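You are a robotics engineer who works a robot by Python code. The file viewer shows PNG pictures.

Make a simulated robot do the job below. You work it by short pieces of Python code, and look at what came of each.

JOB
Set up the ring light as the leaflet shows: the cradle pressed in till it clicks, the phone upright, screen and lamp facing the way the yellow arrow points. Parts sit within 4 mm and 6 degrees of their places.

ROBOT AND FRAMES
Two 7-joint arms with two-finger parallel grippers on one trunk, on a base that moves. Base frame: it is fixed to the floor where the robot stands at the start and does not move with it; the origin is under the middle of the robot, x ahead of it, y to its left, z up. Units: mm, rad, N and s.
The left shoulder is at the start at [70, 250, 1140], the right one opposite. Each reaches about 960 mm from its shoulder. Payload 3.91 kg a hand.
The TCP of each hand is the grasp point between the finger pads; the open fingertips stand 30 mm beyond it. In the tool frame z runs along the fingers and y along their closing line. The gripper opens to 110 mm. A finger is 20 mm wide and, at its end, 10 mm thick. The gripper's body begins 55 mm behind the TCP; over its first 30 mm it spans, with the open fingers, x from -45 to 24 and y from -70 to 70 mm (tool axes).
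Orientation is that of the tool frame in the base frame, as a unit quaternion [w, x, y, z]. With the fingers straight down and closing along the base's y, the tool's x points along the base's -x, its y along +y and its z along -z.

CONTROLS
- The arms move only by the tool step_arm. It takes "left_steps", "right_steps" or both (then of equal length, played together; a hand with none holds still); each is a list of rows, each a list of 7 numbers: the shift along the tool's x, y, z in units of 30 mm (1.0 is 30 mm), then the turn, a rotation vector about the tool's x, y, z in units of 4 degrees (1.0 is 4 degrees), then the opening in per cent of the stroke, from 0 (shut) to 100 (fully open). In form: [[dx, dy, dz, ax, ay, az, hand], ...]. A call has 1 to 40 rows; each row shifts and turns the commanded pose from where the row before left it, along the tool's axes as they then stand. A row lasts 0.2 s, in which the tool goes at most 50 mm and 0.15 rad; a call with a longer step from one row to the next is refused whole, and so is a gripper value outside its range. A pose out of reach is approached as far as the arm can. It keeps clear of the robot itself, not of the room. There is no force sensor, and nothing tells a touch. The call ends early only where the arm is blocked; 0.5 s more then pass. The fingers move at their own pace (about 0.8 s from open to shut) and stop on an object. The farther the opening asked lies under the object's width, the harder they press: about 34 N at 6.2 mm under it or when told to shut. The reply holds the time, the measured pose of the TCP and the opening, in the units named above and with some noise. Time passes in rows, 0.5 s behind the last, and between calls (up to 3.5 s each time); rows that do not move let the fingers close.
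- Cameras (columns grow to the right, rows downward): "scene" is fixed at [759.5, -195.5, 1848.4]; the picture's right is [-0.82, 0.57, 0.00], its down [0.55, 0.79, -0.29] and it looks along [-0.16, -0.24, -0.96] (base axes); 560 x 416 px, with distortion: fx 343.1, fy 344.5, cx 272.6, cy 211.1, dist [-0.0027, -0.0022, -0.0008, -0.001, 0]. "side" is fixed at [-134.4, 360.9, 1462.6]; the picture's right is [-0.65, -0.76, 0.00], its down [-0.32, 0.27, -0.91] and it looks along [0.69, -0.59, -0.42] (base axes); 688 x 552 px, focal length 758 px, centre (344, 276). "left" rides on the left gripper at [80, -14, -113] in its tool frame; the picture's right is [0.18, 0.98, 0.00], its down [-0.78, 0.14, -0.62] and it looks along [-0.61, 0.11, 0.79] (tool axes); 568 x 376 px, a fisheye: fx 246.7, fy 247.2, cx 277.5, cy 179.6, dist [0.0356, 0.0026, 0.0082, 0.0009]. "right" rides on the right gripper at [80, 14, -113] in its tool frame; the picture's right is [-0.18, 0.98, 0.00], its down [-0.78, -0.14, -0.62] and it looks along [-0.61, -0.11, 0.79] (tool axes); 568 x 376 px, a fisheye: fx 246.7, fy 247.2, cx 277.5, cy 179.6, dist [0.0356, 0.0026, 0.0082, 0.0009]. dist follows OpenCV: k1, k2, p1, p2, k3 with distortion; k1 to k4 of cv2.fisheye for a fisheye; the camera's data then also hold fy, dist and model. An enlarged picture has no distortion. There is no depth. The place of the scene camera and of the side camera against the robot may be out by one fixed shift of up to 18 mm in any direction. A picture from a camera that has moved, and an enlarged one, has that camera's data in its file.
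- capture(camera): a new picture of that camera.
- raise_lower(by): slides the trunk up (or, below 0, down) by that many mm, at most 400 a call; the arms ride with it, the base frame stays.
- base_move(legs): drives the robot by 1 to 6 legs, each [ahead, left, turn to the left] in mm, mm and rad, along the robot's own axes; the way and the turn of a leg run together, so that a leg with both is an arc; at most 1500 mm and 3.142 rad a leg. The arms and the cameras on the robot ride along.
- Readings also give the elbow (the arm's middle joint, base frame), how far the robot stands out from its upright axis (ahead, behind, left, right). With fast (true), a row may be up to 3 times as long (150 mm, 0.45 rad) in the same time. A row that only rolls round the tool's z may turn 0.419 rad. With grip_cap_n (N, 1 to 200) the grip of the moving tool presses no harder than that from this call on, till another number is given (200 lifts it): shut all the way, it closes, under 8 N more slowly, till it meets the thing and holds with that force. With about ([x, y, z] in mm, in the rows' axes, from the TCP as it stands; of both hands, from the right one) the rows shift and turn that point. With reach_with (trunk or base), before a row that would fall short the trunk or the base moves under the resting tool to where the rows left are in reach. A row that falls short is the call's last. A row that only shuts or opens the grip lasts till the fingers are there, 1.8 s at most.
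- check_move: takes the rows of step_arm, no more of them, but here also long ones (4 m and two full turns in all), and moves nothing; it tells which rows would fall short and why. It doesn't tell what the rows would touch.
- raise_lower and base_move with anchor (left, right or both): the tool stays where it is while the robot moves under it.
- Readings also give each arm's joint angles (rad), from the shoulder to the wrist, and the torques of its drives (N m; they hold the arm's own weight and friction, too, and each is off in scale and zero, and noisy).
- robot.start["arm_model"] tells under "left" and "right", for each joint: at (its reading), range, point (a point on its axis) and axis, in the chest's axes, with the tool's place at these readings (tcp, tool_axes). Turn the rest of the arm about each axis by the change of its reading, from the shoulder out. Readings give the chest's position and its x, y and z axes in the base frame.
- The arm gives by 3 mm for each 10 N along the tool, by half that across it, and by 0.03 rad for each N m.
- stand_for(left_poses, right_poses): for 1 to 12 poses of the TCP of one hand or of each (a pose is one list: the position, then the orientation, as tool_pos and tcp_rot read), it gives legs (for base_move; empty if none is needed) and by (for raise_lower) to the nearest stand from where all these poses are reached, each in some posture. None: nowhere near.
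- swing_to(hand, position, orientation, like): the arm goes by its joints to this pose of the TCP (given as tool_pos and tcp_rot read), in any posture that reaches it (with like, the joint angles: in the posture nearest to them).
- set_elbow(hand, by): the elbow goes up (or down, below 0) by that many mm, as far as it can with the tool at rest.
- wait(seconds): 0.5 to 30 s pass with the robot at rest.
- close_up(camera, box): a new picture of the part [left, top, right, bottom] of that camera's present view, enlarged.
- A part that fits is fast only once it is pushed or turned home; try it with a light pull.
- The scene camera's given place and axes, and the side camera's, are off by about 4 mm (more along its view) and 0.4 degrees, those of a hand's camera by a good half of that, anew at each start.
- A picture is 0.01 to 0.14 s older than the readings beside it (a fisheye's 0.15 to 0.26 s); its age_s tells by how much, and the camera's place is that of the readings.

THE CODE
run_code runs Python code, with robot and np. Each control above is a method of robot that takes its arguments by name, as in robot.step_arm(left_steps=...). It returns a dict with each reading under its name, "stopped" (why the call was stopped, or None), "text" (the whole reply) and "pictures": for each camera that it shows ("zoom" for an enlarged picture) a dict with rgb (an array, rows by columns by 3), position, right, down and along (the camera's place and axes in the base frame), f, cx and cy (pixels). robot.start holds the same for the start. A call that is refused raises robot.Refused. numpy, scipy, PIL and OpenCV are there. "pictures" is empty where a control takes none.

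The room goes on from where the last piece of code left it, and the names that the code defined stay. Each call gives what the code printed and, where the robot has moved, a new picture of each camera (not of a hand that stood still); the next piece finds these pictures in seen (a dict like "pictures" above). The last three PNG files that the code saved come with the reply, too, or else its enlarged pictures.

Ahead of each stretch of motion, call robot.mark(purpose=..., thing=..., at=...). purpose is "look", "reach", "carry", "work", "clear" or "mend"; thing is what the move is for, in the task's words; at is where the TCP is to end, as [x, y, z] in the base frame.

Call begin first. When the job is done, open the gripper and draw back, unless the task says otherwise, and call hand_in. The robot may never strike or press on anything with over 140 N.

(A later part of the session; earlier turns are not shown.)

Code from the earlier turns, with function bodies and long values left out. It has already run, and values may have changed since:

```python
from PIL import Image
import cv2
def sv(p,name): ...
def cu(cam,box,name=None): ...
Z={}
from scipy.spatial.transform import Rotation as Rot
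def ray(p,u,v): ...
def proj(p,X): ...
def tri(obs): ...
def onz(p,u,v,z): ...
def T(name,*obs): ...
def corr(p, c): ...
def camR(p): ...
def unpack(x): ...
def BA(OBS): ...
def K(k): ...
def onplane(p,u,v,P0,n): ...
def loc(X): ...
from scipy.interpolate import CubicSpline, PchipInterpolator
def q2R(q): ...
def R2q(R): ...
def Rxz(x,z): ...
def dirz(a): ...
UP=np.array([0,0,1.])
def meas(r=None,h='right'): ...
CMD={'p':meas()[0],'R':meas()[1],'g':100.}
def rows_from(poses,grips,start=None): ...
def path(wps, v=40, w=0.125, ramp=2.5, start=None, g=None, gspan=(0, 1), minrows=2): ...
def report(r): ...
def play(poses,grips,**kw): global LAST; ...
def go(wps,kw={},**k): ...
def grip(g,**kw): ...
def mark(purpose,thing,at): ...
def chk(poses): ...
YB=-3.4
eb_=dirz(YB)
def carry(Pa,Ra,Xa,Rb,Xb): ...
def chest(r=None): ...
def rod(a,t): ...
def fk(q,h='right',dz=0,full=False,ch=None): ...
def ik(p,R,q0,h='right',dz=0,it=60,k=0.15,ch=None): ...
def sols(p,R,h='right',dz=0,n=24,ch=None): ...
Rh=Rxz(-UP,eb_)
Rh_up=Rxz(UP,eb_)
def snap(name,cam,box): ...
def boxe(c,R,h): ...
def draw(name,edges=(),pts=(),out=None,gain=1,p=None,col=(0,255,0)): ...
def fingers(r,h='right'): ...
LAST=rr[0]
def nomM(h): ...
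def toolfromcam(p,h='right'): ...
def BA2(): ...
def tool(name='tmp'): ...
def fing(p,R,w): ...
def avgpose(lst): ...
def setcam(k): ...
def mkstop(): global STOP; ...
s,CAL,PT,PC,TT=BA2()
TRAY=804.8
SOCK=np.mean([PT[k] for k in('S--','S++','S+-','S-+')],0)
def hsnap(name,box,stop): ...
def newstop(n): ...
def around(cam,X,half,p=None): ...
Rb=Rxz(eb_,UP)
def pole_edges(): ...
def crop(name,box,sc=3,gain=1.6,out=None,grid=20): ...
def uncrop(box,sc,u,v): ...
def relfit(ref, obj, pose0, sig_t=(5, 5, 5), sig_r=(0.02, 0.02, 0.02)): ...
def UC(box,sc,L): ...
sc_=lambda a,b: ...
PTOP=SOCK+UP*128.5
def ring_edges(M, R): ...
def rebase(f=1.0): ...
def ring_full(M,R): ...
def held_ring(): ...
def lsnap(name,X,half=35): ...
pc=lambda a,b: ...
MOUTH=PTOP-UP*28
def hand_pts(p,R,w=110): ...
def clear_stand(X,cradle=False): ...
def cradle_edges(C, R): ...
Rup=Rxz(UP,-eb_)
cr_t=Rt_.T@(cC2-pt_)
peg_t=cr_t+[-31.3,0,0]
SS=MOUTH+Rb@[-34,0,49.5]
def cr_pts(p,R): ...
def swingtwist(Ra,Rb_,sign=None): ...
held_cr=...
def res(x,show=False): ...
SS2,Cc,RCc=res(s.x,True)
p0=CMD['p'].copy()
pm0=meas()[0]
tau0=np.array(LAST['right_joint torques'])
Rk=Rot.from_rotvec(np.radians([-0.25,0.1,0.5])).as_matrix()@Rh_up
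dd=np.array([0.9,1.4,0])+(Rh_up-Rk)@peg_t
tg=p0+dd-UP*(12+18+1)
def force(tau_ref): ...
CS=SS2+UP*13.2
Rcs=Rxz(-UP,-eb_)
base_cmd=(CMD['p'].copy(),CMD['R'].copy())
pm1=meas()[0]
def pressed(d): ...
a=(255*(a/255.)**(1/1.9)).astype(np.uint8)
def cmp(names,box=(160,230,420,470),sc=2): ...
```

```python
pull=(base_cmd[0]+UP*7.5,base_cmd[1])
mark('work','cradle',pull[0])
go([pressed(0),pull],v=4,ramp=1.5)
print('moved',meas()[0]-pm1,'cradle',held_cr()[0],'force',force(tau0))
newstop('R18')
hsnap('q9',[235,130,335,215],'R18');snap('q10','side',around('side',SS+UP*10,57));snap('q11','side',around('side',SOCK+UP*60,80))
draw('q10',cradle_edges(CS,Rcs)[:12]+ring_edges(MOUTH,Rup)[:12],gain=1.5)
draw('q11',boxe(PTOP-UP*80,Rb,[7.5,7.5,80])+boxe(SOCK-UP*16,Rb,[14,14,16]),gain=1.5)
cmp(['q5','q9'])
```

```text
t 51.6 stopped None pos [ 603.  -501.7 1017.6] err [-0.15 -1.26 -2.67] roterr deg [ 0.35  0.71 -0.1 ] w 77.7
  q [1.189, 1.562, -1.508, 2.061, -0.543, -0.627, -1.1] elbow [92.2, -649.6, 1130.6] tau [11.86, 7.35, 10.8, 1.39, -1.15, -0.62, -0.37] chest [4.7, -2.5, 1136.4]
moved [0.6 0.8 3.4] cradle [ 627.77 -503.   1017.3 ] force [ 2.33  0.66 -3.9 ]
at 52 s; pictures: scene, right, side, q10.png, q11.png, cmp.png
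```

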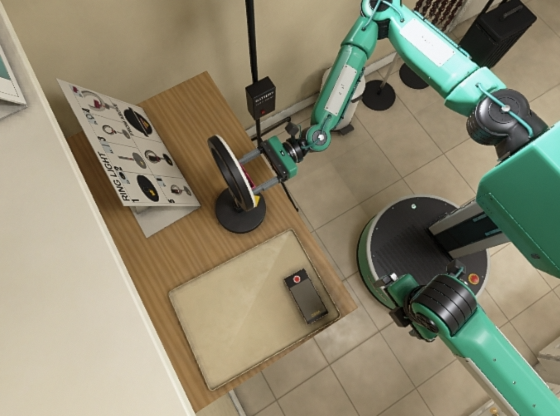

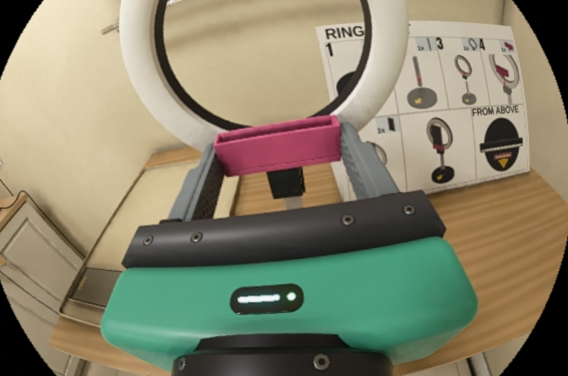

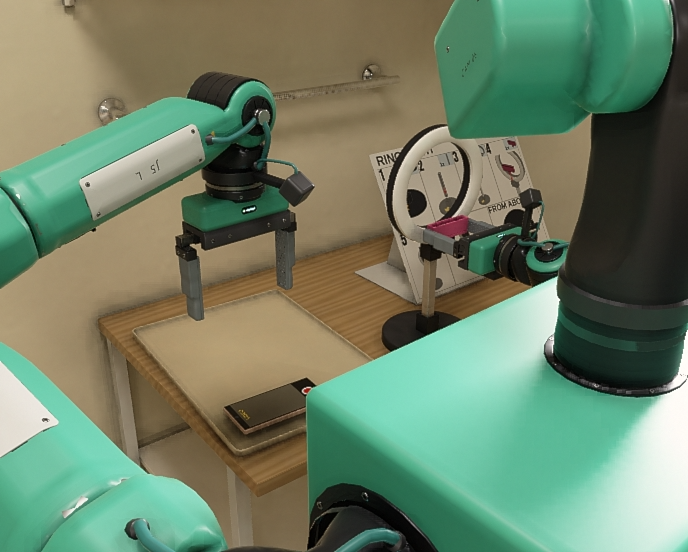

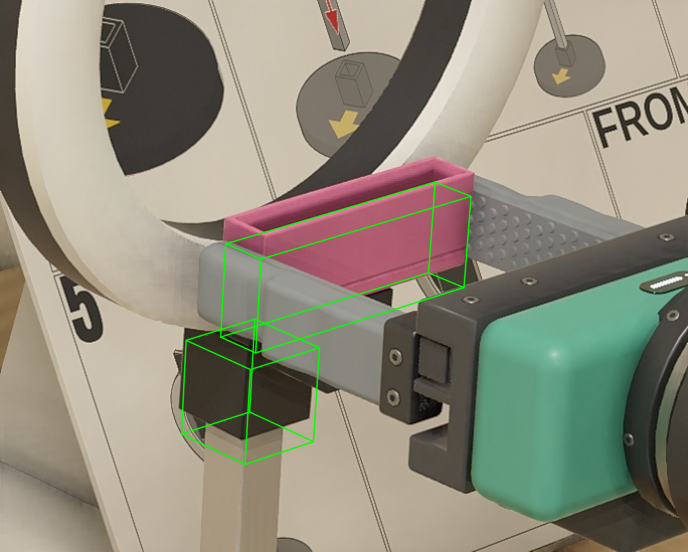

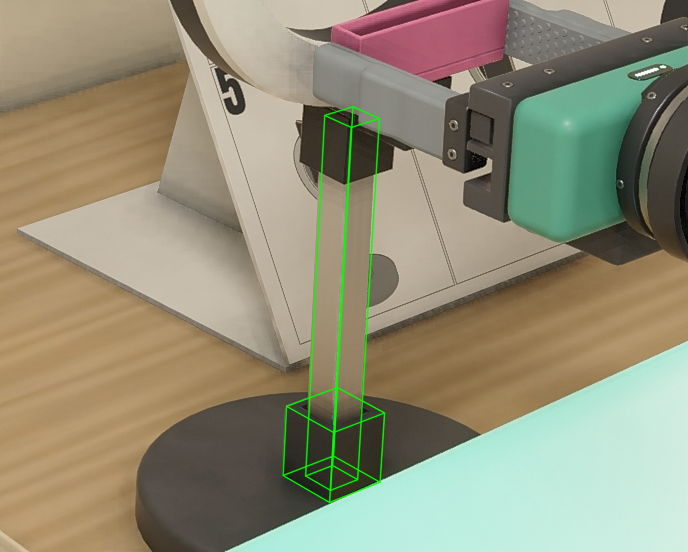

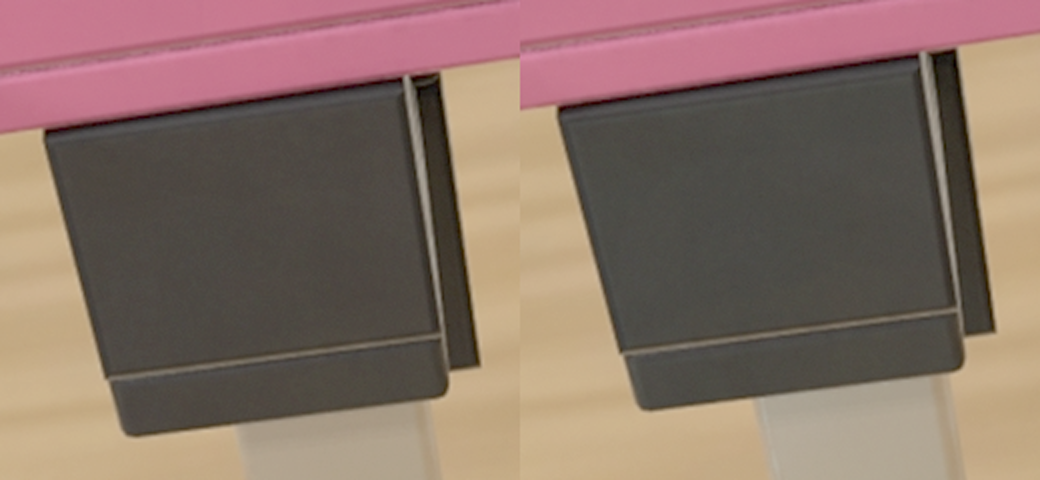

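```python
from scipy.ndimage import map_coordinates, gaussian_filter1d
def prof(name,u0,slope,half=40):
    im=Z[name]['rgb'].astype(float);vs=np.arange(0,480,0.25);us=np.arange(-half,half+1)
    out=np.zeros((len(vs),3))
    for c in range(3):
        out[:,c]=map_coordinates(im[:,:,c],[vs[:,None]+slope*us[None],u0+us[None]+0*vs[:,None]],order=1,mode='nearest').mean(1)
    return vs,out
from scipy.signal import find_peaks
for n in('p1','q1','q5','q7','q9'):
    vs,o=prof(n,290,-0.14);g=np.linalg.norm(gaussian_filter1d(o,4,axis=0,order=1),axis=1)
    pk,_=find_peaks(g,height=0.35,distance=10);print(n,[(vs[i],round(g[i],1)) for i in pk].__repr__().replace('np.float64',''))
cmp(['q1','q5','q7','q9'],box=(330,0,430,470),sc=2)
```

```text
p1 [((14.75), (3.4)), ((20.5), (1.4)), ((24.0), (0.7)), ((27.0), (0.6)), ((42.75), (3.5)), ((53.25), (0.7)), ((59.5), (0.6)), ((68.75), (13.6)), ((81.0), (2.5)), ((242.5), (4.2)), ((249.25), (6.0)), ((253.0), (1.2)), ((278.75), (6.2)), ((282.0), (0.7)), ((288.25), (1.2)), ((293.75), (1.1)), ((313.5), (0.5)), ((317.0), (0.5)), ((376.0), (7.2)), ((384.0), (1.1)), ((386.75), (4.7)), ((394.5), (1.5)), ((400.0), (0.8)), ((408.0), (0.8)), ((449.25), (4.2)), ((453.5), (0.5)), ((463.5), (1.4)), ((466.75), (0.6))]
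q1 [((14.0), (4.1)), ((20.5), (1.5)), ((24.0), (0.8)), ((27.0), (0.7)), ((43.0), (3.7)), ((53.75), (0.7)), ((59.5), (0.6)), ((68.75), (14.5)), ((81.0), (2.7)), ((242.5), (4.5)), ((249.25), (6.5)), ((253.0), (1.8)), ((278.0), (9.0)), ((282.75), (2.9)), ((287.0), (0.9)), ((289.5), (0.4)), ((292.25), (0.4)), ((407.0), (0.6)), ((409.75), (4.1)), ((412.5), (3.7)), ((415.25), (0.4)), ((442.75), (13.0)), ((453.0), (0.4))]
q5 [((13.25), (3.7)), ((19.75), (1.1)), ((23.25), (0.6)), ((26.25), (0.7)), ((42.25), (3.7)), ((56.25), (0.6)), ((60.5), (0.5)), ((69.75), (13.6)), ((82.25), (2.6)), ((242.25), (4.1)), ((249.0), (6.0)), ((252.75), (1.9)), ((277.5), (8.6)), ((282.0), (2.7)), ((286.25), (0.9)), ((404.75), (0.4)), ((407.75), (4.0)), ((410.5), (3.6)), ((440.25), (11.6)), ((452.75), (0.4))]
q7 [((5.5), (3.8)), ((12.5), (1.6)), ((16.0), (0.5)), ((19.0), (0.8)), ((35.5), (3.4)), ((51.75), (0.6)), ((57.5), (0.6)), ((66.75), (13.6)), ((79.75), (2.7)), ((236.75), (3.8)), ((239.5), (1.0)), ((243.25), (5.2)), ((247.0), (1.7)), ((270.75), (8.8)), ((275.0), (2.5)), ((279.5), (0.7)), ((394.5), (0.4)), ((397.25), (4.4)), ((400.0), (4.4)), ((403.0), (0.4)), ((428.75), (12.0))]
q9 [((1.5), (1.2)), ((5.5), (1.1)), ((8.75), (0.6)), ((11.75), (0.7)), ((28.0), (3.5)), ((43.5), (0.6)), ((48.75), (0.6)), ((57.75), (13.5)), ((70.75), (2.5)), ((230.5), (3.9)), ((237.0), (5.5)), ((241.0), (1.5)), ((265.25), (8.9)), ((269.75), (2.6)), ((274.25), (0.8)), ((392.0), (0.5)), ((394.75), (4.2)), ((397.5), (4.2)), ((400.25), (0.4)), ((426.75), (12.2))]
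at 52 s; pictures: cmp.png
```

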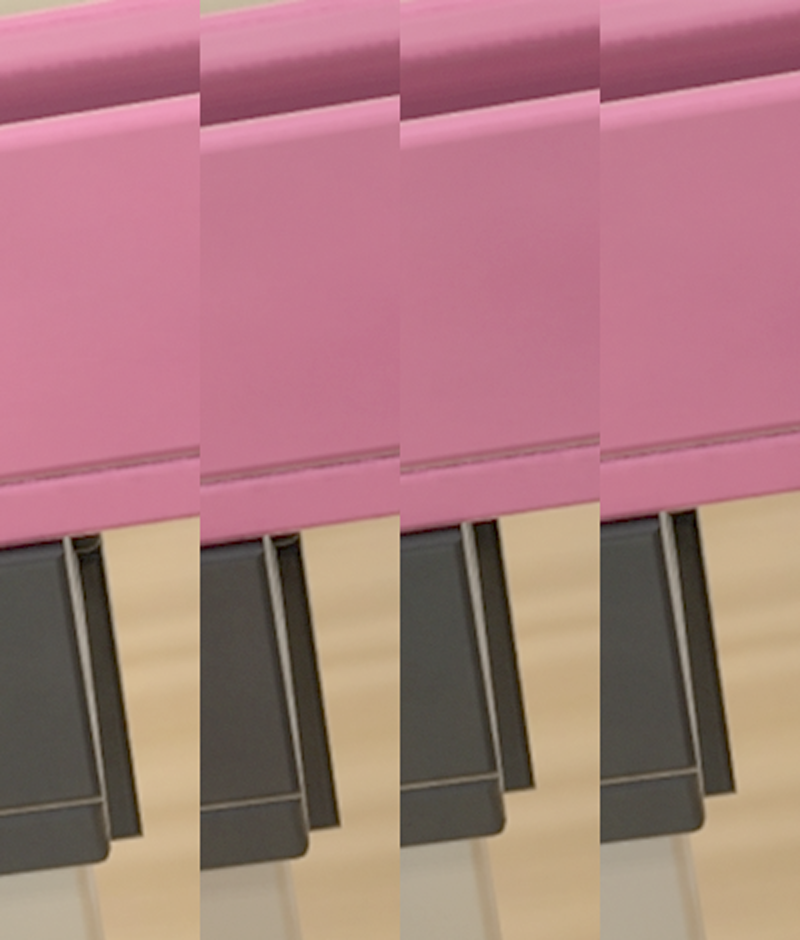

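```python
ef=dirz(83.8);fC=np.mean([PT[k] for k in('P1','P2','P3','P4')],0);fC[2]=816.3
Rf=Rxz(-ef,-UP);Pf=fC-ef*12.5;Pf[2]=TRAY+3.5+30;hovf=Pf+UP*42
Rn=rod(dirz(YB+90),np.radians(-0.9))@base_cmd[1]
seat=(base_cmd[0]+(base_cmd[1]-Rn)@cr_t-UP*2.5,Rn)
st=(seat[0]+UP*2.5,Rn)
back=st[0]-Rh_up[:,2]*45
pa,ga=path([(back,Rn)],start=st,v=25,ramp=1.5)
Rs,tw=swingtwist(Rn,Rf);print(tw)
pp=PchipInterpolator([0,.45,.8,.97],[back,[555,-385,1000],[605,-255,950],hovf+np.array([-6,-10,28])])
wps=[(pp(f),Rs(f)) for f in(.1,.25,.45,.62,.8,.97)]+[(hovf,Rf)]
pb,gb=path(wps,start=(back,Rn),w=0.135)
LH=hand_pts(*meas(LAST,'left'))
def armclear(q):
    P,Q,pts,_=fk(q,full=True);seg=np.linspace(pts[3],pts[5],12)
    seg=np.vstack([seg,np.linspace(pts[5],P-Q[:,2]*90,4)])
    return round(np.linalg.norm(seg[:,None]-LH[None],axis=2).min()-60),clear_stand(seg,True)[0]-60
q=np.array(LAST['right_joint angles'])
for p,R in pb:
    q,e,m,el=ik(p,R,q,it=15,k=0.01);X=hand_pts(p,R,92)
    print(p.round(),clear_stand(X,True),'left',np.linalg.norm(X[:,None]-LH[None],axis=2).min().round(),armclear(q),q)
chk([seat,st]+pa+pb+[(Pf,Rf)]);
```

```text
1.6329793904067655
[ 558. -496. 1012.] [ 60.  67.  44. 169. 167.  32.] left 307.0 (321, np.float64(120.0)) [ 1.14  1.65 -1.54  2.16 -0.65 -0.68 -1.  ]
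[ 557. -489. 1012.] [ 61.  65.  41. 170. 175.  33.] left 301.0 (313, np.float64(121.0)) [ 1.14  1.65 -1.51  2.18 -0.52 -0.66 -1.06]
[ 557. -477. 1012.] [ 61.  65.  37. 168. 179.  34.] left 291.0 (301, np.float64(122.0)) [ 1.15  1.64 -1.47  2.21 -0.29 -0.64 -1.15]
[ 556. -464. 1011.] [ 60.  67.  37. 159. 174.  37.] left 274.0 (287, np.float64(122.0)) [ 1.15  1.63 -1.42  2.24 -0.05 -0.67 -1.26]
[ 555. -450. 1009.] [ 60.  69.  40. 151. 165.  42.] left 256.0 (272, np.float64(121.0)) [ 1.17  1.6  -1.38  2.26  0.17 -0.72 -1.34]
[ 555. -435. 1007.] [ 61.  73.  45. 144. 157.  48.] left 237.0 (256, np.float64(119.0)) [ 1.18  1.57 -1.35  2.28  0.37 -0.8  -1.38]
[ 555. -419. 1005.] [ 64.  81.  55. 139. 151.  56.] left 217.0 (239, np.float64(116.0)) [ 1.21  1.52 -1.32  2.28  0.52 -0.9  -1.39]
[ 555. -403. 1003.] [ 70.  93.  69. 135. 144.  66.] left 199.0 (223, np.float64(113.0)) [ 1.23  1.47 -1.29  2.28  0.66 -1.   -1.37]
[ 555. -385. 1000.] [ 80. 108.  88. 132. 138.  81.] left 182.0 (205, np.float64(110.0)) [ 1.25  1.41 -1.27  2.27  0.78 -1.09 -1.33]
[ 558. -366.  995.] [ 91. 125. 108. 131. 132.  99.] left 163.0 (185, np.float64(106.0)) [ 1.27  1.34 -1.26  2.25  0.86 -1.21 -1.25]
[ 564. -345.  989.] [101. 142. 130. 131. 125. 112.] left 145.0 (163, np.float64(101.0)) [ 1.29  1.25 -1.25  2.21  0.94 -1.3  -1.17]
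[ 572. -323.  981.] [ 90. 157. 129. 134. 119. 104.] left 128.0 (142, np.float64(99.0)) [ 1.3   1.16 -1.25  2.16  1.01 -1.38 -1.08]
[ 581. -301.  973.] [ 80. 155. 130. 142. 112. 101.] left 113.0 (117, np.float64(101.0)) [ 1.32  1.07 -1.26  2.09  1.07 -1.46 -0.99]
[ 593. -278.  962.] [ 74. 155. 135. 155. 105. 104.] left 105.0 (94, np.float64(106.0)) [ 1.33  0.98 -1.27  2.01  1.13 -1.52 -0.89]
[ 605. -256.  950.] [ 76. 157. 144. 172.  97. 113.] left 86.0 (75, np.float64(115.0)) [ 1.33  0.89 -1.28  1.92  1.19 -1.55 -0.81]
[ 617. -234.  939.] [ 87. 167. 160. 192.  91. 129.] left 64.0 (57, np.float64(111.0)) [ 1.34  0.81 -1.3   1.82  1.24 -1.6  -0.72]
[ 630. -212.  926.] [ 99. 180. 178. 214.  83. 149.] left 46.0 (46, np.float64(102.0)) [ 1.35  0.72 -1.33  1.71  1.3  -1.63 -0.65]
[ 641. -195.  909.] [112. 192. 193. 223.  71. 165.] left 46.0 (52, np.float64(95.0)) [ 1.35  0.65 -1.35  1.6   1.35 -1.64 -0.59]
[ 646. -187.  888.] [123. 199. 201. 213.  52. 173.] left 56.0 (62, np.float64(93.0)) [ 1.34  0.62 -1.37  1.55  1.37 -1.62 -0.57]
[ 647. -184.  880.] [126. 201. 203. 209.  46. 175.] left 62.0 (63, np.float64(93.0)) [ 1.34  0.61 -1.39  1.53  1.38 -1.61 -0.56]
every row is in reach
at 52 s; pictures: scene, side
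```

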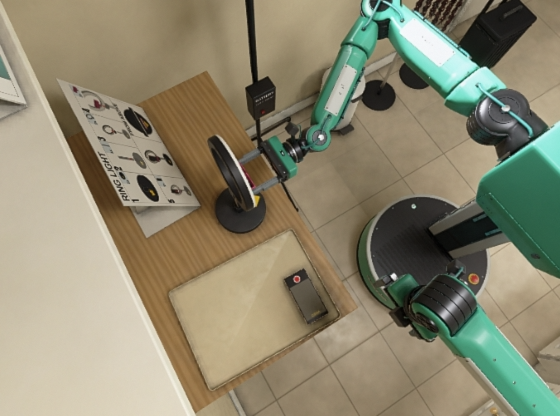

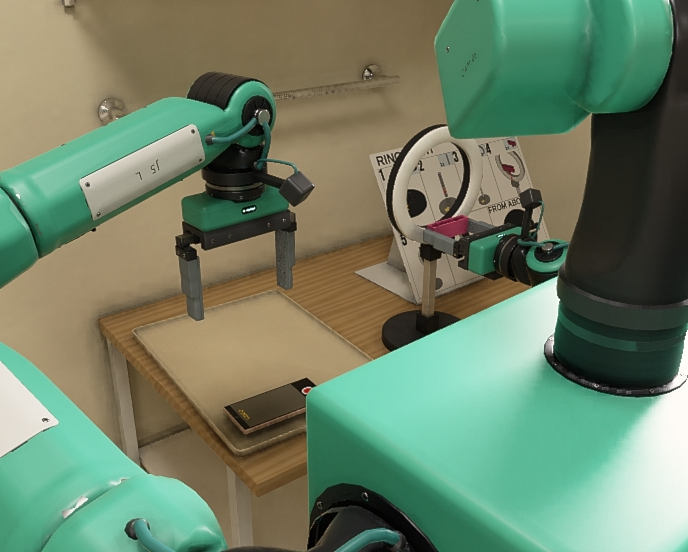

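```python
mark('work','cradle',seat[0])
go([seat],v=4,ramp=1.5)
print('force',force(tau0))
mark('clear','cradle',back)
play([st,st]+pa,[0,88]+[88]*len(pa))
newstop('R19')
hsnap('t1',[205,70,365,200],'R19');snap('t2','scene',around('scene',SS+UP*20,46));snap('t3','side',around('side',SS+UP*10,57))
def cr_box(C,R): return boxe(C,R,[7.1,38.8,13.15])
for n in('t1','t2','t3'): draw(n,cr_box(CS,Rb)+ring_edges(MOUTH,Rup)[:12],gain=1.4)
```

```text
t 52.7 stopped None pos [ 603.5 -502.4 1010.5] err [ 0.34 -1.96  0.62] roterr deg [ 0.31  0.8  -0.18] w 77.7
  q [1.169, 1.553, -1.518, 2.051, -0.607, -0.644, -1.047] elbow [96.7, -649.2, 1127.7] tau [10.79, 6.27, 9.44, 0.88, -0.88, -0.44, -0.37] chest [4.2, -2.3, 1136.5]
force [-0.84  0.57 -1.06]
t 54.4 stopped None pos [ 558.9 -499.5 1012. ] err [ 0.67 -1.73 -0.38] roterr deg [ 0.21  0.15 -0.09] w 96.8
  q [1.129, 1.649, -1.531, 2.161, -0.686, -0.691, -0.986] elbow [61.1, -651.4, 1140.4] tau [8.06, 7.19, 7.92, 1.14, -0.64, -0.24, -0.33] chest [3.9, -2.7, 1137.1]
at 54 s; pictures: scene, right, side, t1.png, t2.png, t3.png
```

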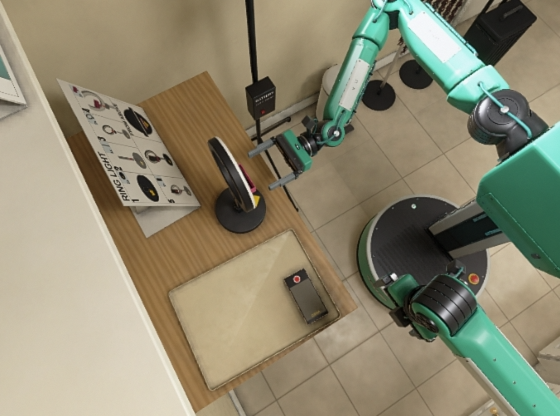

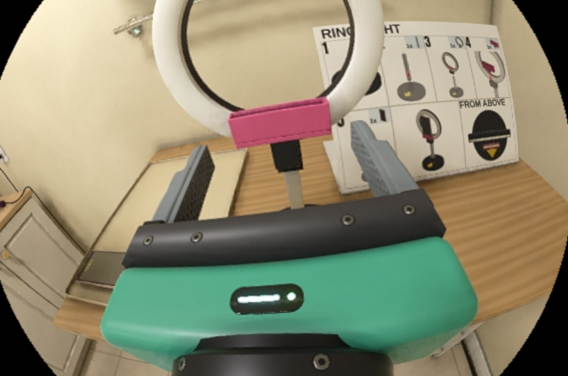

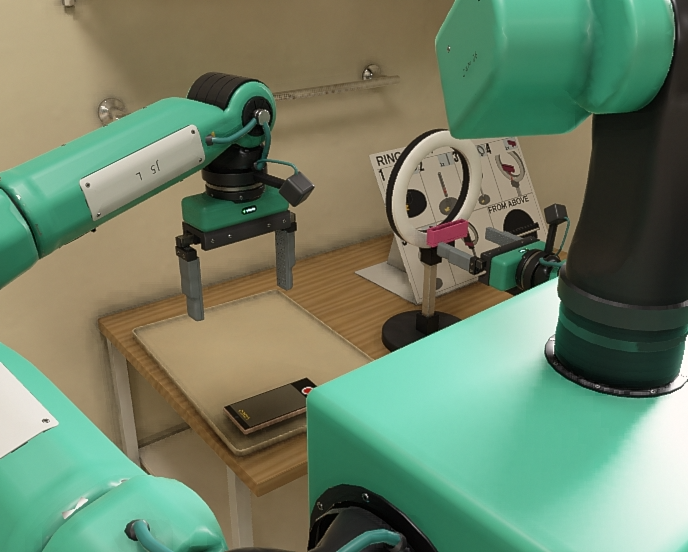

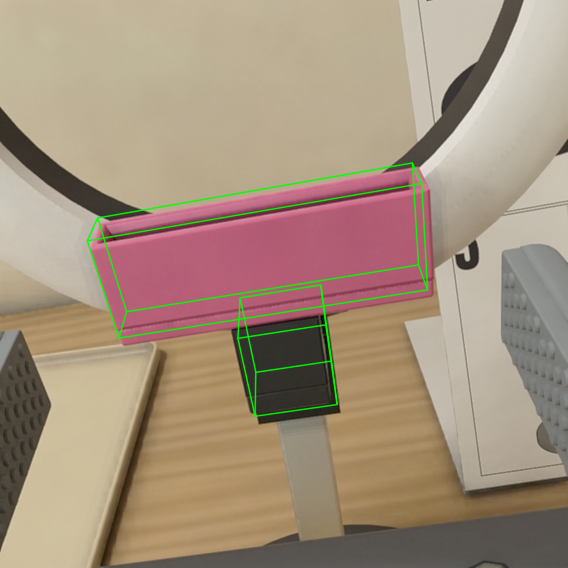

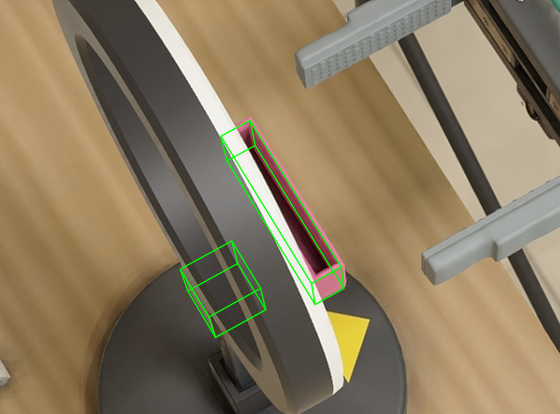

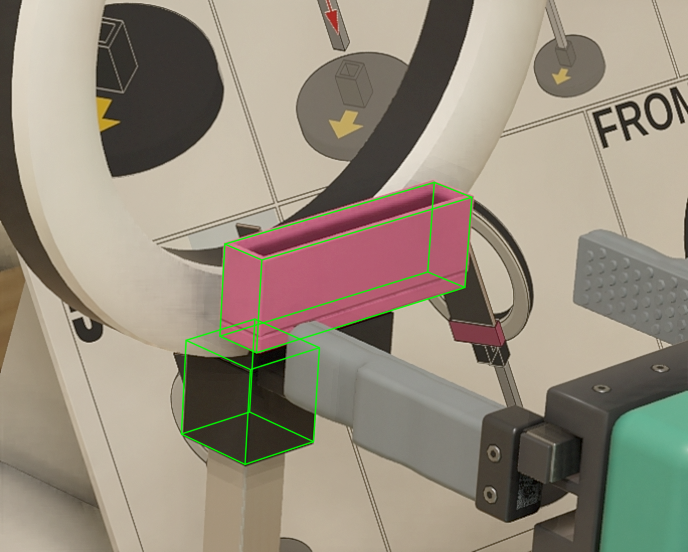

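```python
r=chk(pb+[(Pf,Rf)])
if 'every row' in r['text']:
    mark('reach','phone',hovf)
    play(pb,list(np.linspace(88,76,len(pb))))
    newstop('R20')
    Rph=Rxz(ef,UP)
    def ph_edges(C,R): return boxe(C,R,[72.5,35,4])
    hsnap('u1',[190,25,370,215],'R20');snap('u2','side',around('side',fC+UP*20,65))
    for n in('u1','u2'): draw(n,ph_edges(fC,Rph)+fing(*meas(),LAST['right_width']),gain=1.3)
```

```text
every row is in reach
t 58.9 stopped None pos [ 648.9 -185.1  882.8] err [ 1.88 -0.61  2.5 ] roterr deg [ 0.09  0.24 -0.04] w 84.1
  q [1.333, 0.611, -1.386, 1.538, 1.374, -1.611, -0.559] elbow [403.0, -462.7, 1064.3] tau [24.28, 1.38, 8.62, 2.18, -0.12, 0.34, -0.34] chest [4.9, 0.4, 1140.1]
at 59 s; pictures: scene, right, side, u1.png, u2.png
```

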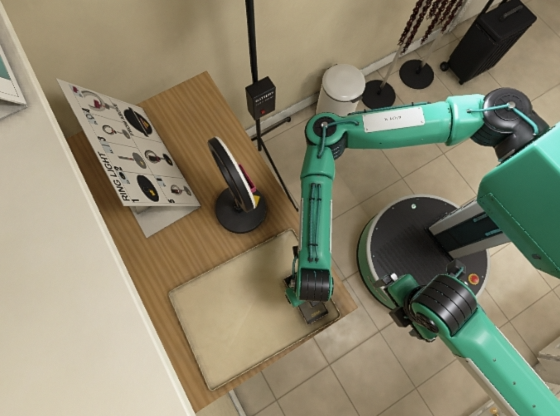

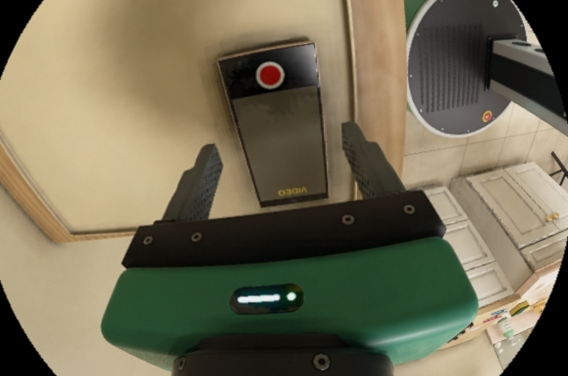

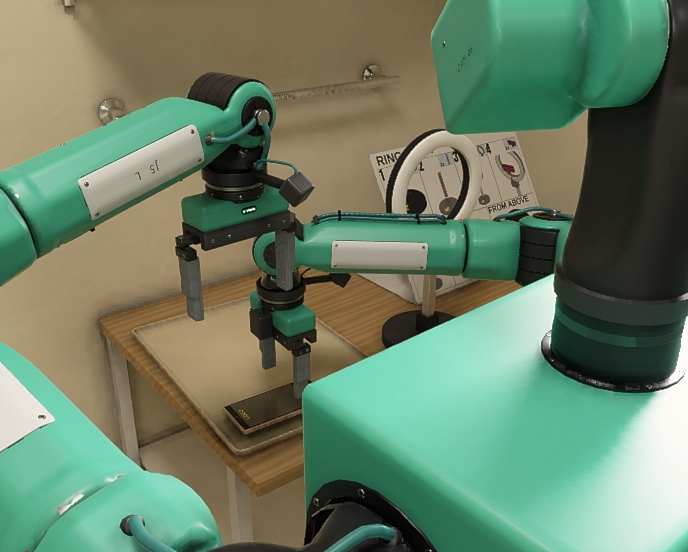

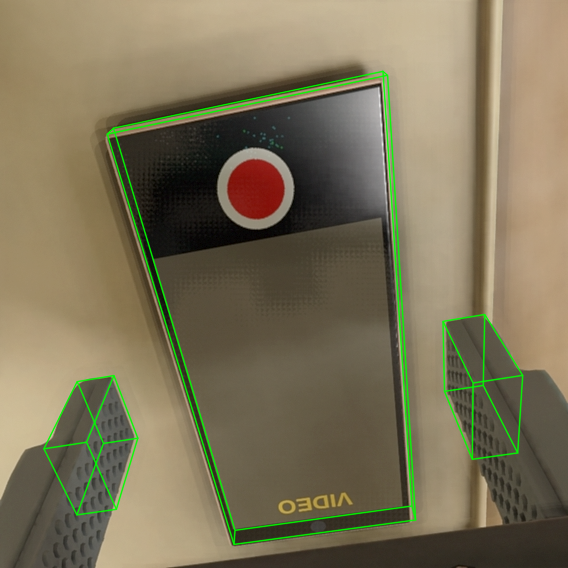

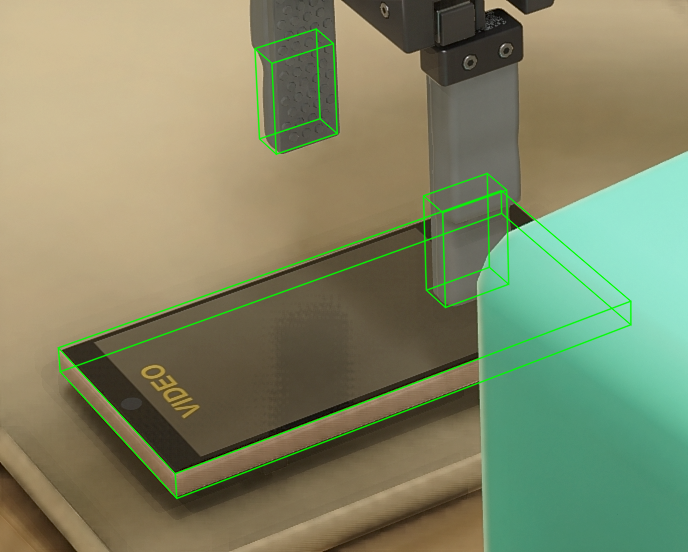

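```python
rebase()
fC2=fC+np.array([0.5,0,0]);Pf2_=Pf+np.array([0.5,0,0])
mark('reach','phone',Pf2_)
pa,ga=path([(Pf2_,Rf)],v=15,ramp=2)
play(pa+[pa[-1]],ga+[0])
newstop('R21')
hsnap('u3',[165,10,385,215],'R21');snap('u4','side',around('side',fC+UP*20,65))
for n in('u3','u4'): draw(n,ph_edges(fC2,Rph)+fing(*meas(),LAST['right_width']),gain=1.3)
```

```text
t 61.1 stopped None pos [ 647.1 -185.1  836. ] err [-0.42 -0.61 -2.3 ] roterr deg [0.17 0.15 0.04] w 70.5
  q [1.271, 0.6, -1.405, 1.513, 1.325, -1.55, -0.571] elbow [397.5, -460.3, 1044.3] tau [24.54, 1.68, 8.36, 2.31, -0.06, 0.24, -0.38] chest [4.9, 0.4, 1140.1]
at 61 s; pictures: scene, right, side, u3.png, u4.png
```

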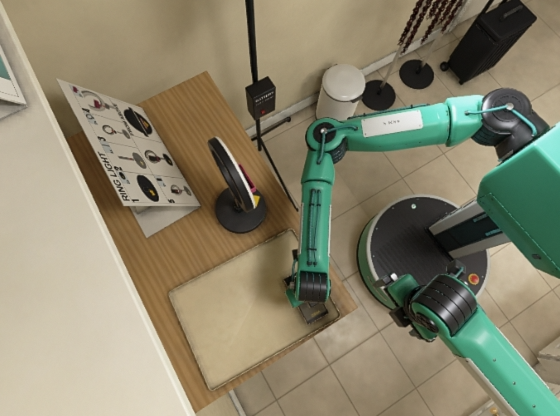

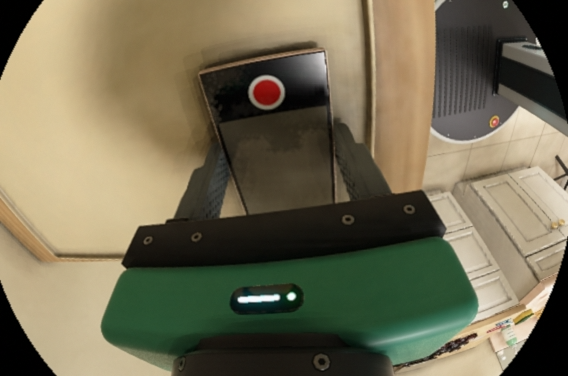

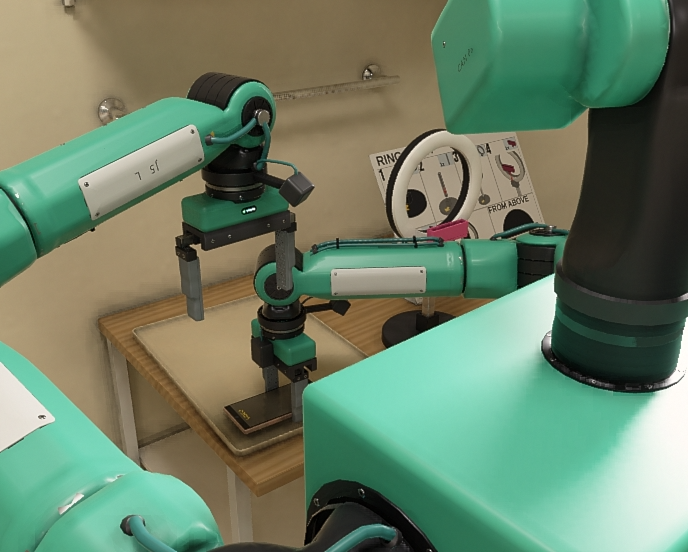

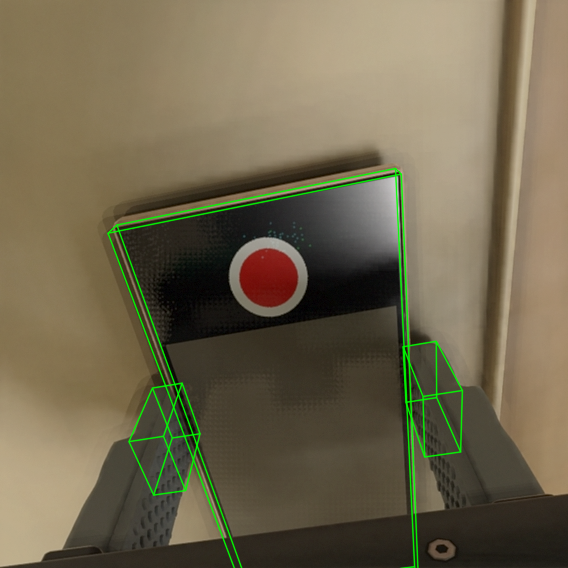

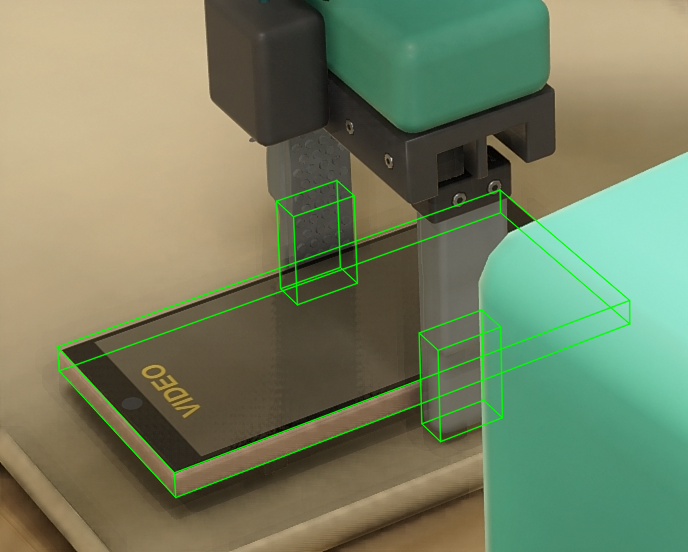

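```python
pt_,Rt_=meas()
ph_t=Rt_.T@(fC2-pt_);ph_t[1]=0;ph_t[0]+=0.6;print(ph_t);bot_t=ph_t+[72.5,0,0]
CT=CS+UP*13.15
Pf3=CT-Rh@bot_t;hov5=Pf3+UP*12
CMD['p']=CMD['p']+np.array([0,-0.5,-1.0])
Rs,tw=swingtwist(Rf,Rh);print(tw)
p1_=CMD['p']+UP*35
pp=PchipInterpolator([0,.2,.55,.88,1],[p1_,[618,-255,935],[570,-385,1040],[570,-475,1108],hov5+np.array([-8,1,8])])
wps=[(p1_,Rf)]+[(pp(f),Rs(f)) for f in(.08,.2,.37,.55,.72,.88)]+[(pp(1),Rs(.995)),(hov5,Rh)]
poses,gr=path(wps,v=32,w=0.115)
def ph_pts(p,R): return p+(ph_t+np.array([[x,y,z] for x in(-72.5,-36,0,36,72.5) for y in(-35,0,35) for z in(-4,4)]))@R.T
q=np.array(LAST['right_joint angles']);mn=[]
for p,R in poses:
    q,e,m,el=ik(p,R,q,it=15,k=0.01);X=np.vstack([hand_pts(p,R,71),ph_pts(p,R)]);c=clear_stand(X,True);mn.append(c)
    print(p.round(),c,'left',np.linalg.norm(X[:,None]-LH[None],axis=2).min().round(),armclear(q)[0],q)
r=chk(poses+[(Pf3-UP*26,Rh)])
if 'every row' in r['text'] and np.array(mn)[2:-3].min()>18:
    mark('carry','phone',hov5);play(poses,gr)
    newstop('R22')
    def held_ph():
        p,R=meas();return p+R@ph_t,R@Rxz([-1,0,0],[0,0,-1])
    hsnap('v1',[185,0,345,130],'R22');snap('v2','scene',around('scene',CT+UP*50,46));snap('v3','side',around('side',CT+UP*10,57))
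    for n in('v1','v2','v3'): draw(n,cr_box(CS,Rb)+ph_edges(*held_ph()),gain=1.4)
```

```text
[-12.5    0.    19.73]
1.5219271077390555
[ 648. -185.  844.] [138. 201. 203. 182.   9. 176.] left 80.0 69 [ 1.28  0.6  -1.41  1.51  1.34 -1.55 -0.58]
[ 648. -185.  863.] [131. 201. 203. 183.  28. 175.] left 75.0 65 [ 1.32  0.61 -1.41  1.52  1.36 -1.57 -0.57]
[ 644. -193.  884.] [121. 194. 195. 178.  47. 167.] left 57.0 58 [ 1.35  0.65 -1.41  1.59  1.35 -1.56 -0.49]
[ 635. -215.  900.] [111. 179. 175. 160.  58. 148.] left 59.0 57 [ 1.36  0.73 -1.41  1.69  1.3  -1.53 -0.39]
[ 627. -233.  916.] [114. 172. 163. 149.  70. 137.] left 68.0 61 [ 1.37  0.81 -1.41  1.78  1.26 -1.5  -0.29]
[ 619. -252.  932.] [111. 170. 157. 143.  83. 132.] left 81.0 71 [ 1.38  0.88 -1.4   1.86  1.21 -1.48 -0.2 ]
[ 611. -271.  949.] [ 91. 152. 154. 140.  97. 132.] left 89.0 90 [ 1.39  0.95 -1.38  1.94  1.16 -1.44 -0.11]
[ 601. -291.  965.] [ 75. 135. 133. 139. 111. 115.] left 99.0 110 [ 1.39  1.03 -1.36  2.01  1.12 -1.41 -0.03]
[ 592. -312.  982.] [ 68. 120. 114. 142. 124.  94.] left 114.0 129 [ 1.39  1.11 -1.34  2.08  1.07 -1.38  0.05]
[ 585. -331.  998.] [ 63. 109.  97. 147. 136.  78.] left 131.0 149 [ 1.38  1.18 -1.32  2.13  1.02 -1.33  0.12]
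[ 577. -351. 1013.] [ 46. 100.  84. 152. 147.  65.] left 149.0 169 [ 1.37  1.26 -1.3   2.17  0.98 -1.27  0.19]
[ 572. -370. 1027.] [ 34.  92.  74. 157. 158.  48.] left 166.0 188 [ 1.36  1.33 -1.27  2.21  0.93 -1.21  0.26]
[ 570. -387. 1042.] [ 34.  88.  65. 164. 169.  35.] left 183.0 205 [ 1.35  1.39 -1.26  2.23  0.88 -1.14  0.34]
[ 570. -403. 1057.] [ 28.  89.  60. 173. 182.  35.] left 198.0 221 [ 1.34  1.44 -1.24  2.23  0.84 -1.06  0.42]
[ 570. -418. 1072.] [ 21.  91.  59. 184. 195.  44.] left 214.0 237 [ 1.32  1.49 -1.23  2.24  0.78 -0.98  0.52]
[ 570. -433. 1084.] [ 23.  93.  61. 194. 207.  51.] left 229.0 251 [ 1.31  1.53 -1.22  2.24  0.71 -0.91  0.63]
[ 570. -447. 1094.] [ 27.  93.  63. 203. 217.  49.] left 244.0 266 [ 1.29  1.58 -1.23  2.24  0.62 -0.81  0.76]
[ 570. -460. 1103.] [ 34.  92.  61. 213. 227.  48.] left 258.0 279 [ 1.28  1.61 -1.24  2.23  0.5  -0.73  0.92]
[ 570. -473. 1108.] [ 42.  90.  60. 219. 234.  44.] left 273.0 291 [ 1.27  1.64 -1.27  2.22  0.34 -0.66  1.12]
[ 576. -486. 1108.] [ 43.  82.  53. 222. 237.  33.] left 289.0 304 [ 1.27  1.65 -1.31  2.19  0.14 -0.6   1.36]
[ 591. -498. 1107.] [ 28.  70.  46. 209. 217.  19.] left 302.0 314 [ 1.28  1.63 -1.36  2.13 -0.08 -0.56  1.61]
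[ 603. -502. 1104.] [ 17.  62.  42. 196. 194.  15.] left 307.0 317 [ 1.27  1.6  -1.38  2.09 -0.2  -0.56  1.75]
[ 607. -502. 1099.] [ 15.  56.  38. 189. 189.  11.] left 307.0 317 [ 1.26  1.59 -1.39  2.08 -0.23 -0.56  1.78]
every row is in reach
t 66.1 stopped None pos [ 605.9 -500.9 1096.6] err [-1.02  1.04 -2.07] roterr deg [ 0.08  0.08 -0.25] w 70.5
  q [1.169, 1.593, -1.29, 2.101, -0.22, -0.583, 1.77] elbow [79.4, -651.6, 1141.4] tau [10.55, 7.26, 9.83, 0.55, -0.73, -0.04, -0.42] chest [2.9, -3.0, 1139.1]
at 66 s; pictures: scene, right, side, v1.png, v2.png, v3.png
```

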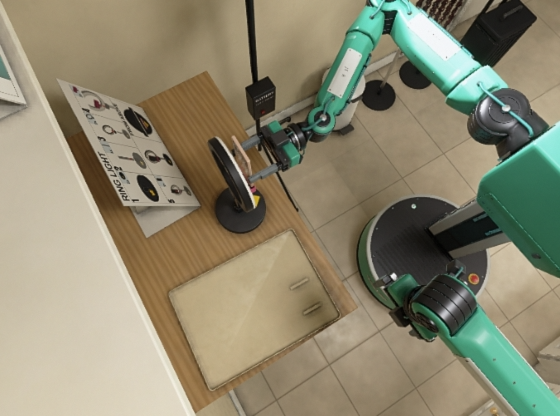

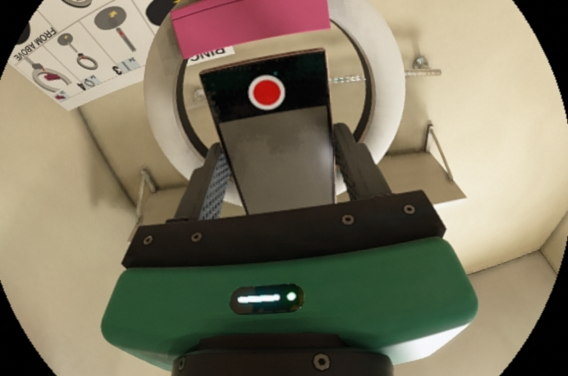

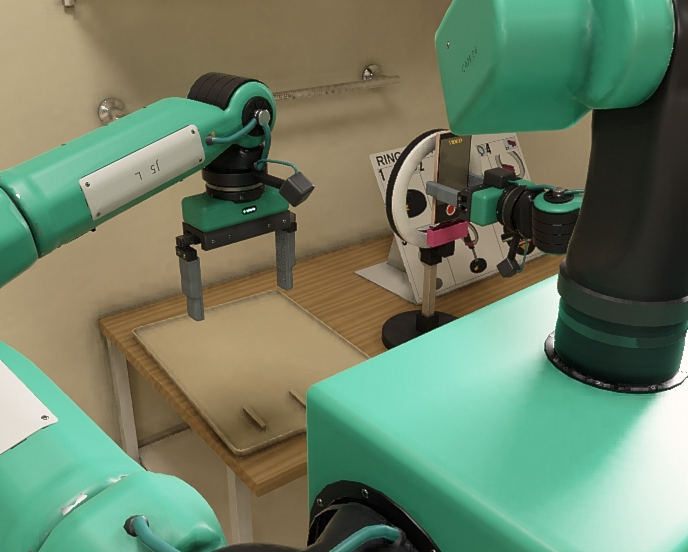

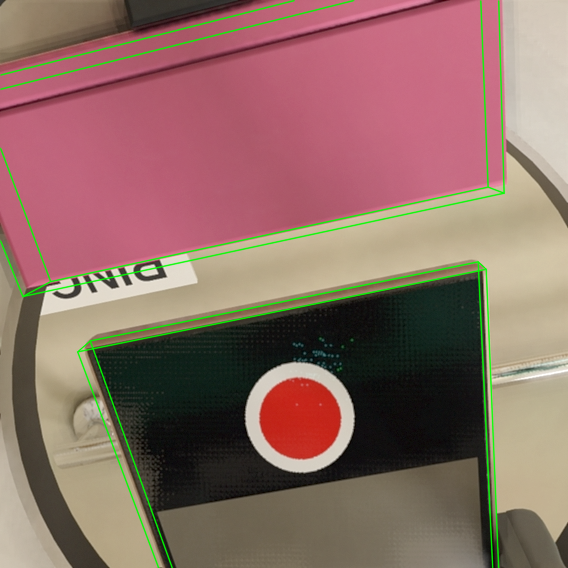

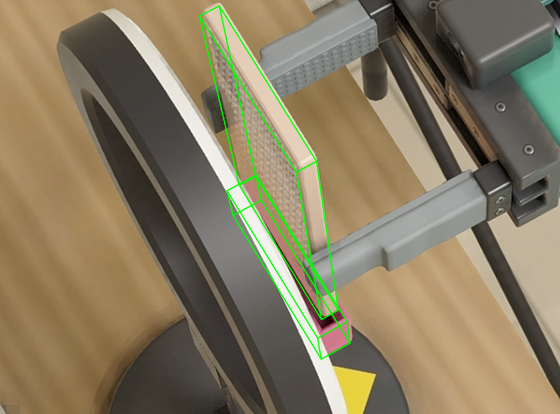

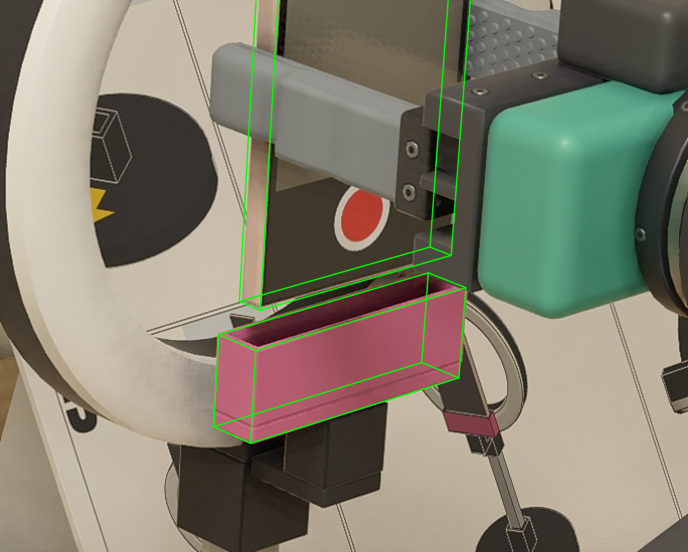

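```python
hsnap('v4',[160,0,340,100],'R22')
crop('v4',(20,170,548,420),2,gain=1.6);crop('v3',(200,220,480,400),4,gain=1.5);crop('v2',(190,0,370,370),3,gain=1.3)
```

```text
at 66 s; pictures: v4c.png, v3c.png, v2c.png
```

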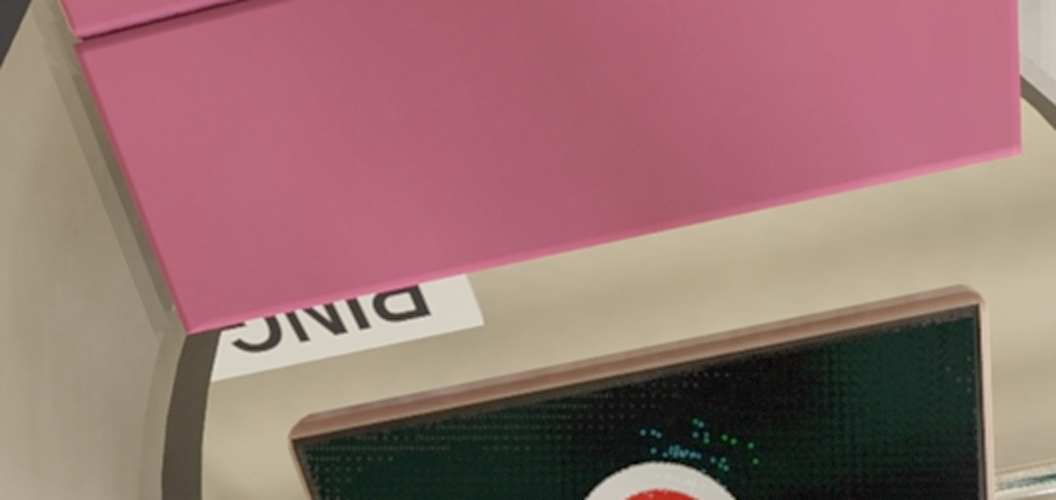

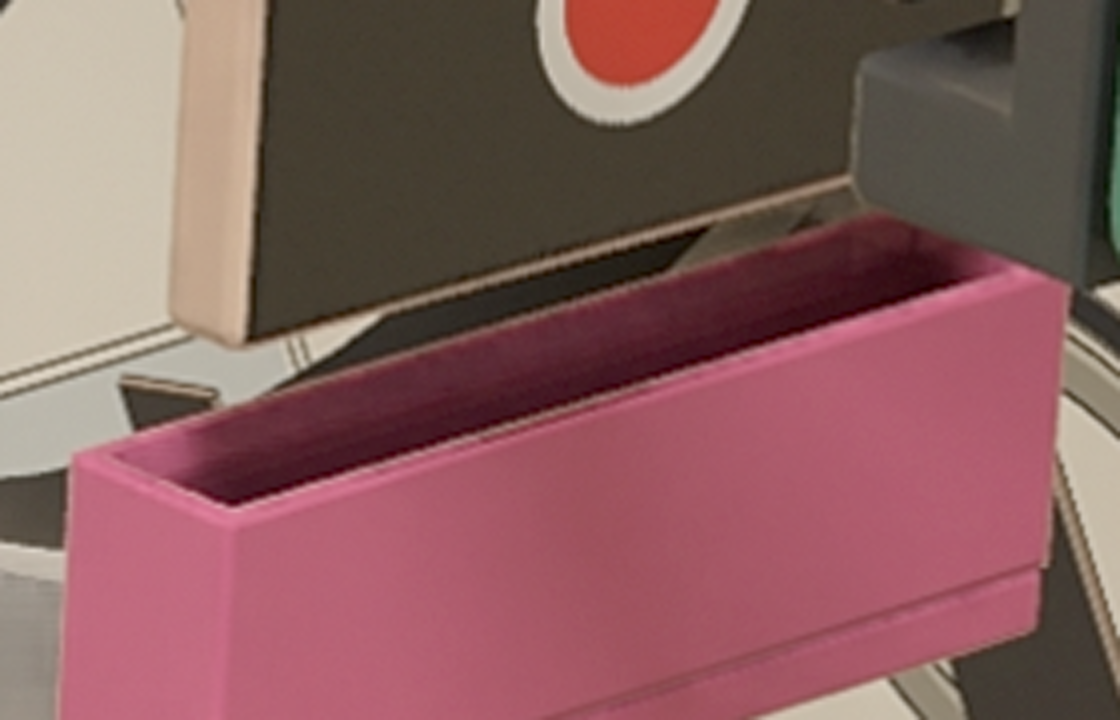

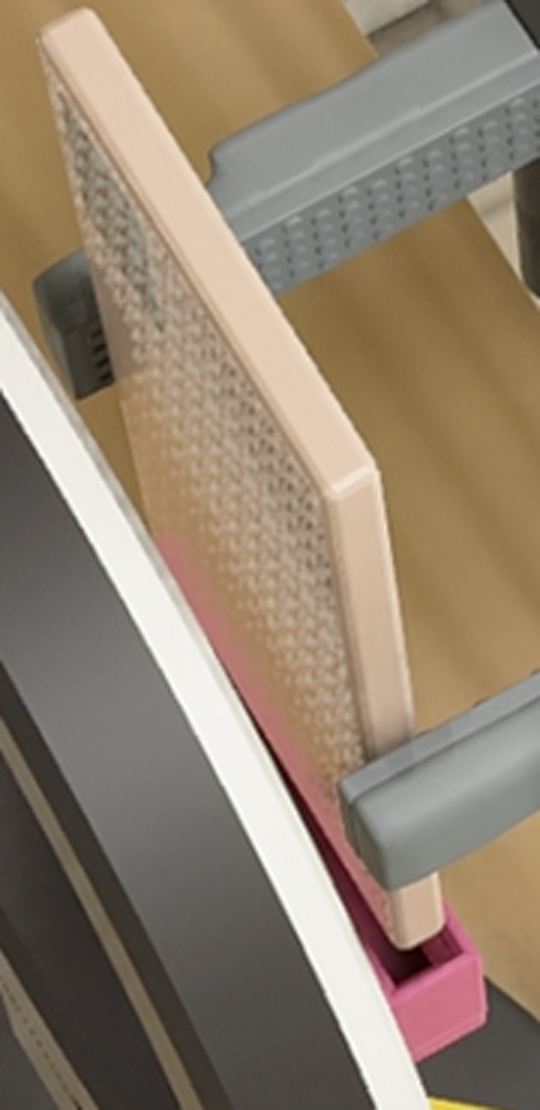

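```python
b1,b2,b3=(20,170),(190,0),(200,220)
cc=lambda a,b:CT+Rb@[7.15*a,38.8*b,0]
ref={'v4':UC(b1,2,[(cc(-1,-1),186,334),(cc(-1,1),1022,152)]),
     'v3':UC(b3,4,[(cc(1,1),72,456),(cc(-1,1),236,526),(cc(-1,-1),1068,286)]),
     'v2':UC(b2,3,[(cc(-1,1),483,958),(cc(1,1),391,999)])}
a,b=3.8,35.1
obj={'v4':UC(b1,2,[((-a,-b,0),287,437),((-a,b,0),987,298),((a,-b,0),308,414),((a,b,0),968,283)]),
     'v3':UC(b3,4,[((a,b,0),168,322),((-a,b,0),243,353)]),
     'v2':UC(b2,3,[((a,b,0),397,955),((-a,b,0),446,930),((a,-b,145),36,30),((-a,-b,145),87,3),((-a,b,145),379,468),((a,b,145),327,497)])}
fp,fR=relfit(ref,obj,(CT+UP*11,Rb),sig_t=(2,2,3),sig_r=(.01,.01,.01))
p,R=meas();print((fp-CT),(p+R@bot_t-CT))
```

```text
v4 offset px [ 2.95 -7.78] spread [0.15 0.61]
v3 offset px [1.23 1.51] spread [1.51 1.74]
v2 offset px [ 3.44 -3.63] spread [0.48 1.42]
d [-0.03  0.61 -0.24] rot deg [ 0.14 -0.18  0.1 ] res [-1.5 -1.2 -0.3 -1.6 -1.5  1.3  3.  -0.2 -2.4 -1.9 -1.2 -1.2  0.5 -3.1  0.1 -3.6 -1.5  0.5  0.3 -0.4  1.6  0.1 -0.2  0.8]
[-0.03  0.61 10.76] [-1.11  1.05  9.9 ]
at 66 s; pictures: none, as the robot has not moved
```

```python
p0=CMD['p'].copy();pm0=meas()[0];tau0=np.array(LAST['right_joint torques'])
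dd=np.array([0,-0.6,0])
mark('carry','phone',p0+dd-UP*33)
go([(p0+dd-UP*5,Rh),(p0+dd-UP*18,Rh)],v=4,ramp=1.5)
print('moved',meas()[0]-pm0,'force',force(tau0))
newstop('R23')
snap('w3','side',around('side',CT+UP*10,57))
draw('w3',gain=1.4)
```

```text
t 67.7 stopped None pos [ 605.1 -503.7 1079.4] err [-1.82 -1.16 -1.27] roterr deg [ 0.09  0.16 -0.25] w 70.5
  q [1.143, 1.592, -1.311, 2.093, -0.305, -0.588, 1.843] elbow [83.7, -650.6, 1138.9] tau [10.63, 7.56, 9.88, 0.79, -0.64, -0.14, -0.42] chest [2.8, -3.0, 1139.1]
moved [ -0.8  -2.8 -17.2] force [ 1.34 -0.04 -0.24]
at 68 s; pictures: scene, right, side, w3.png
```

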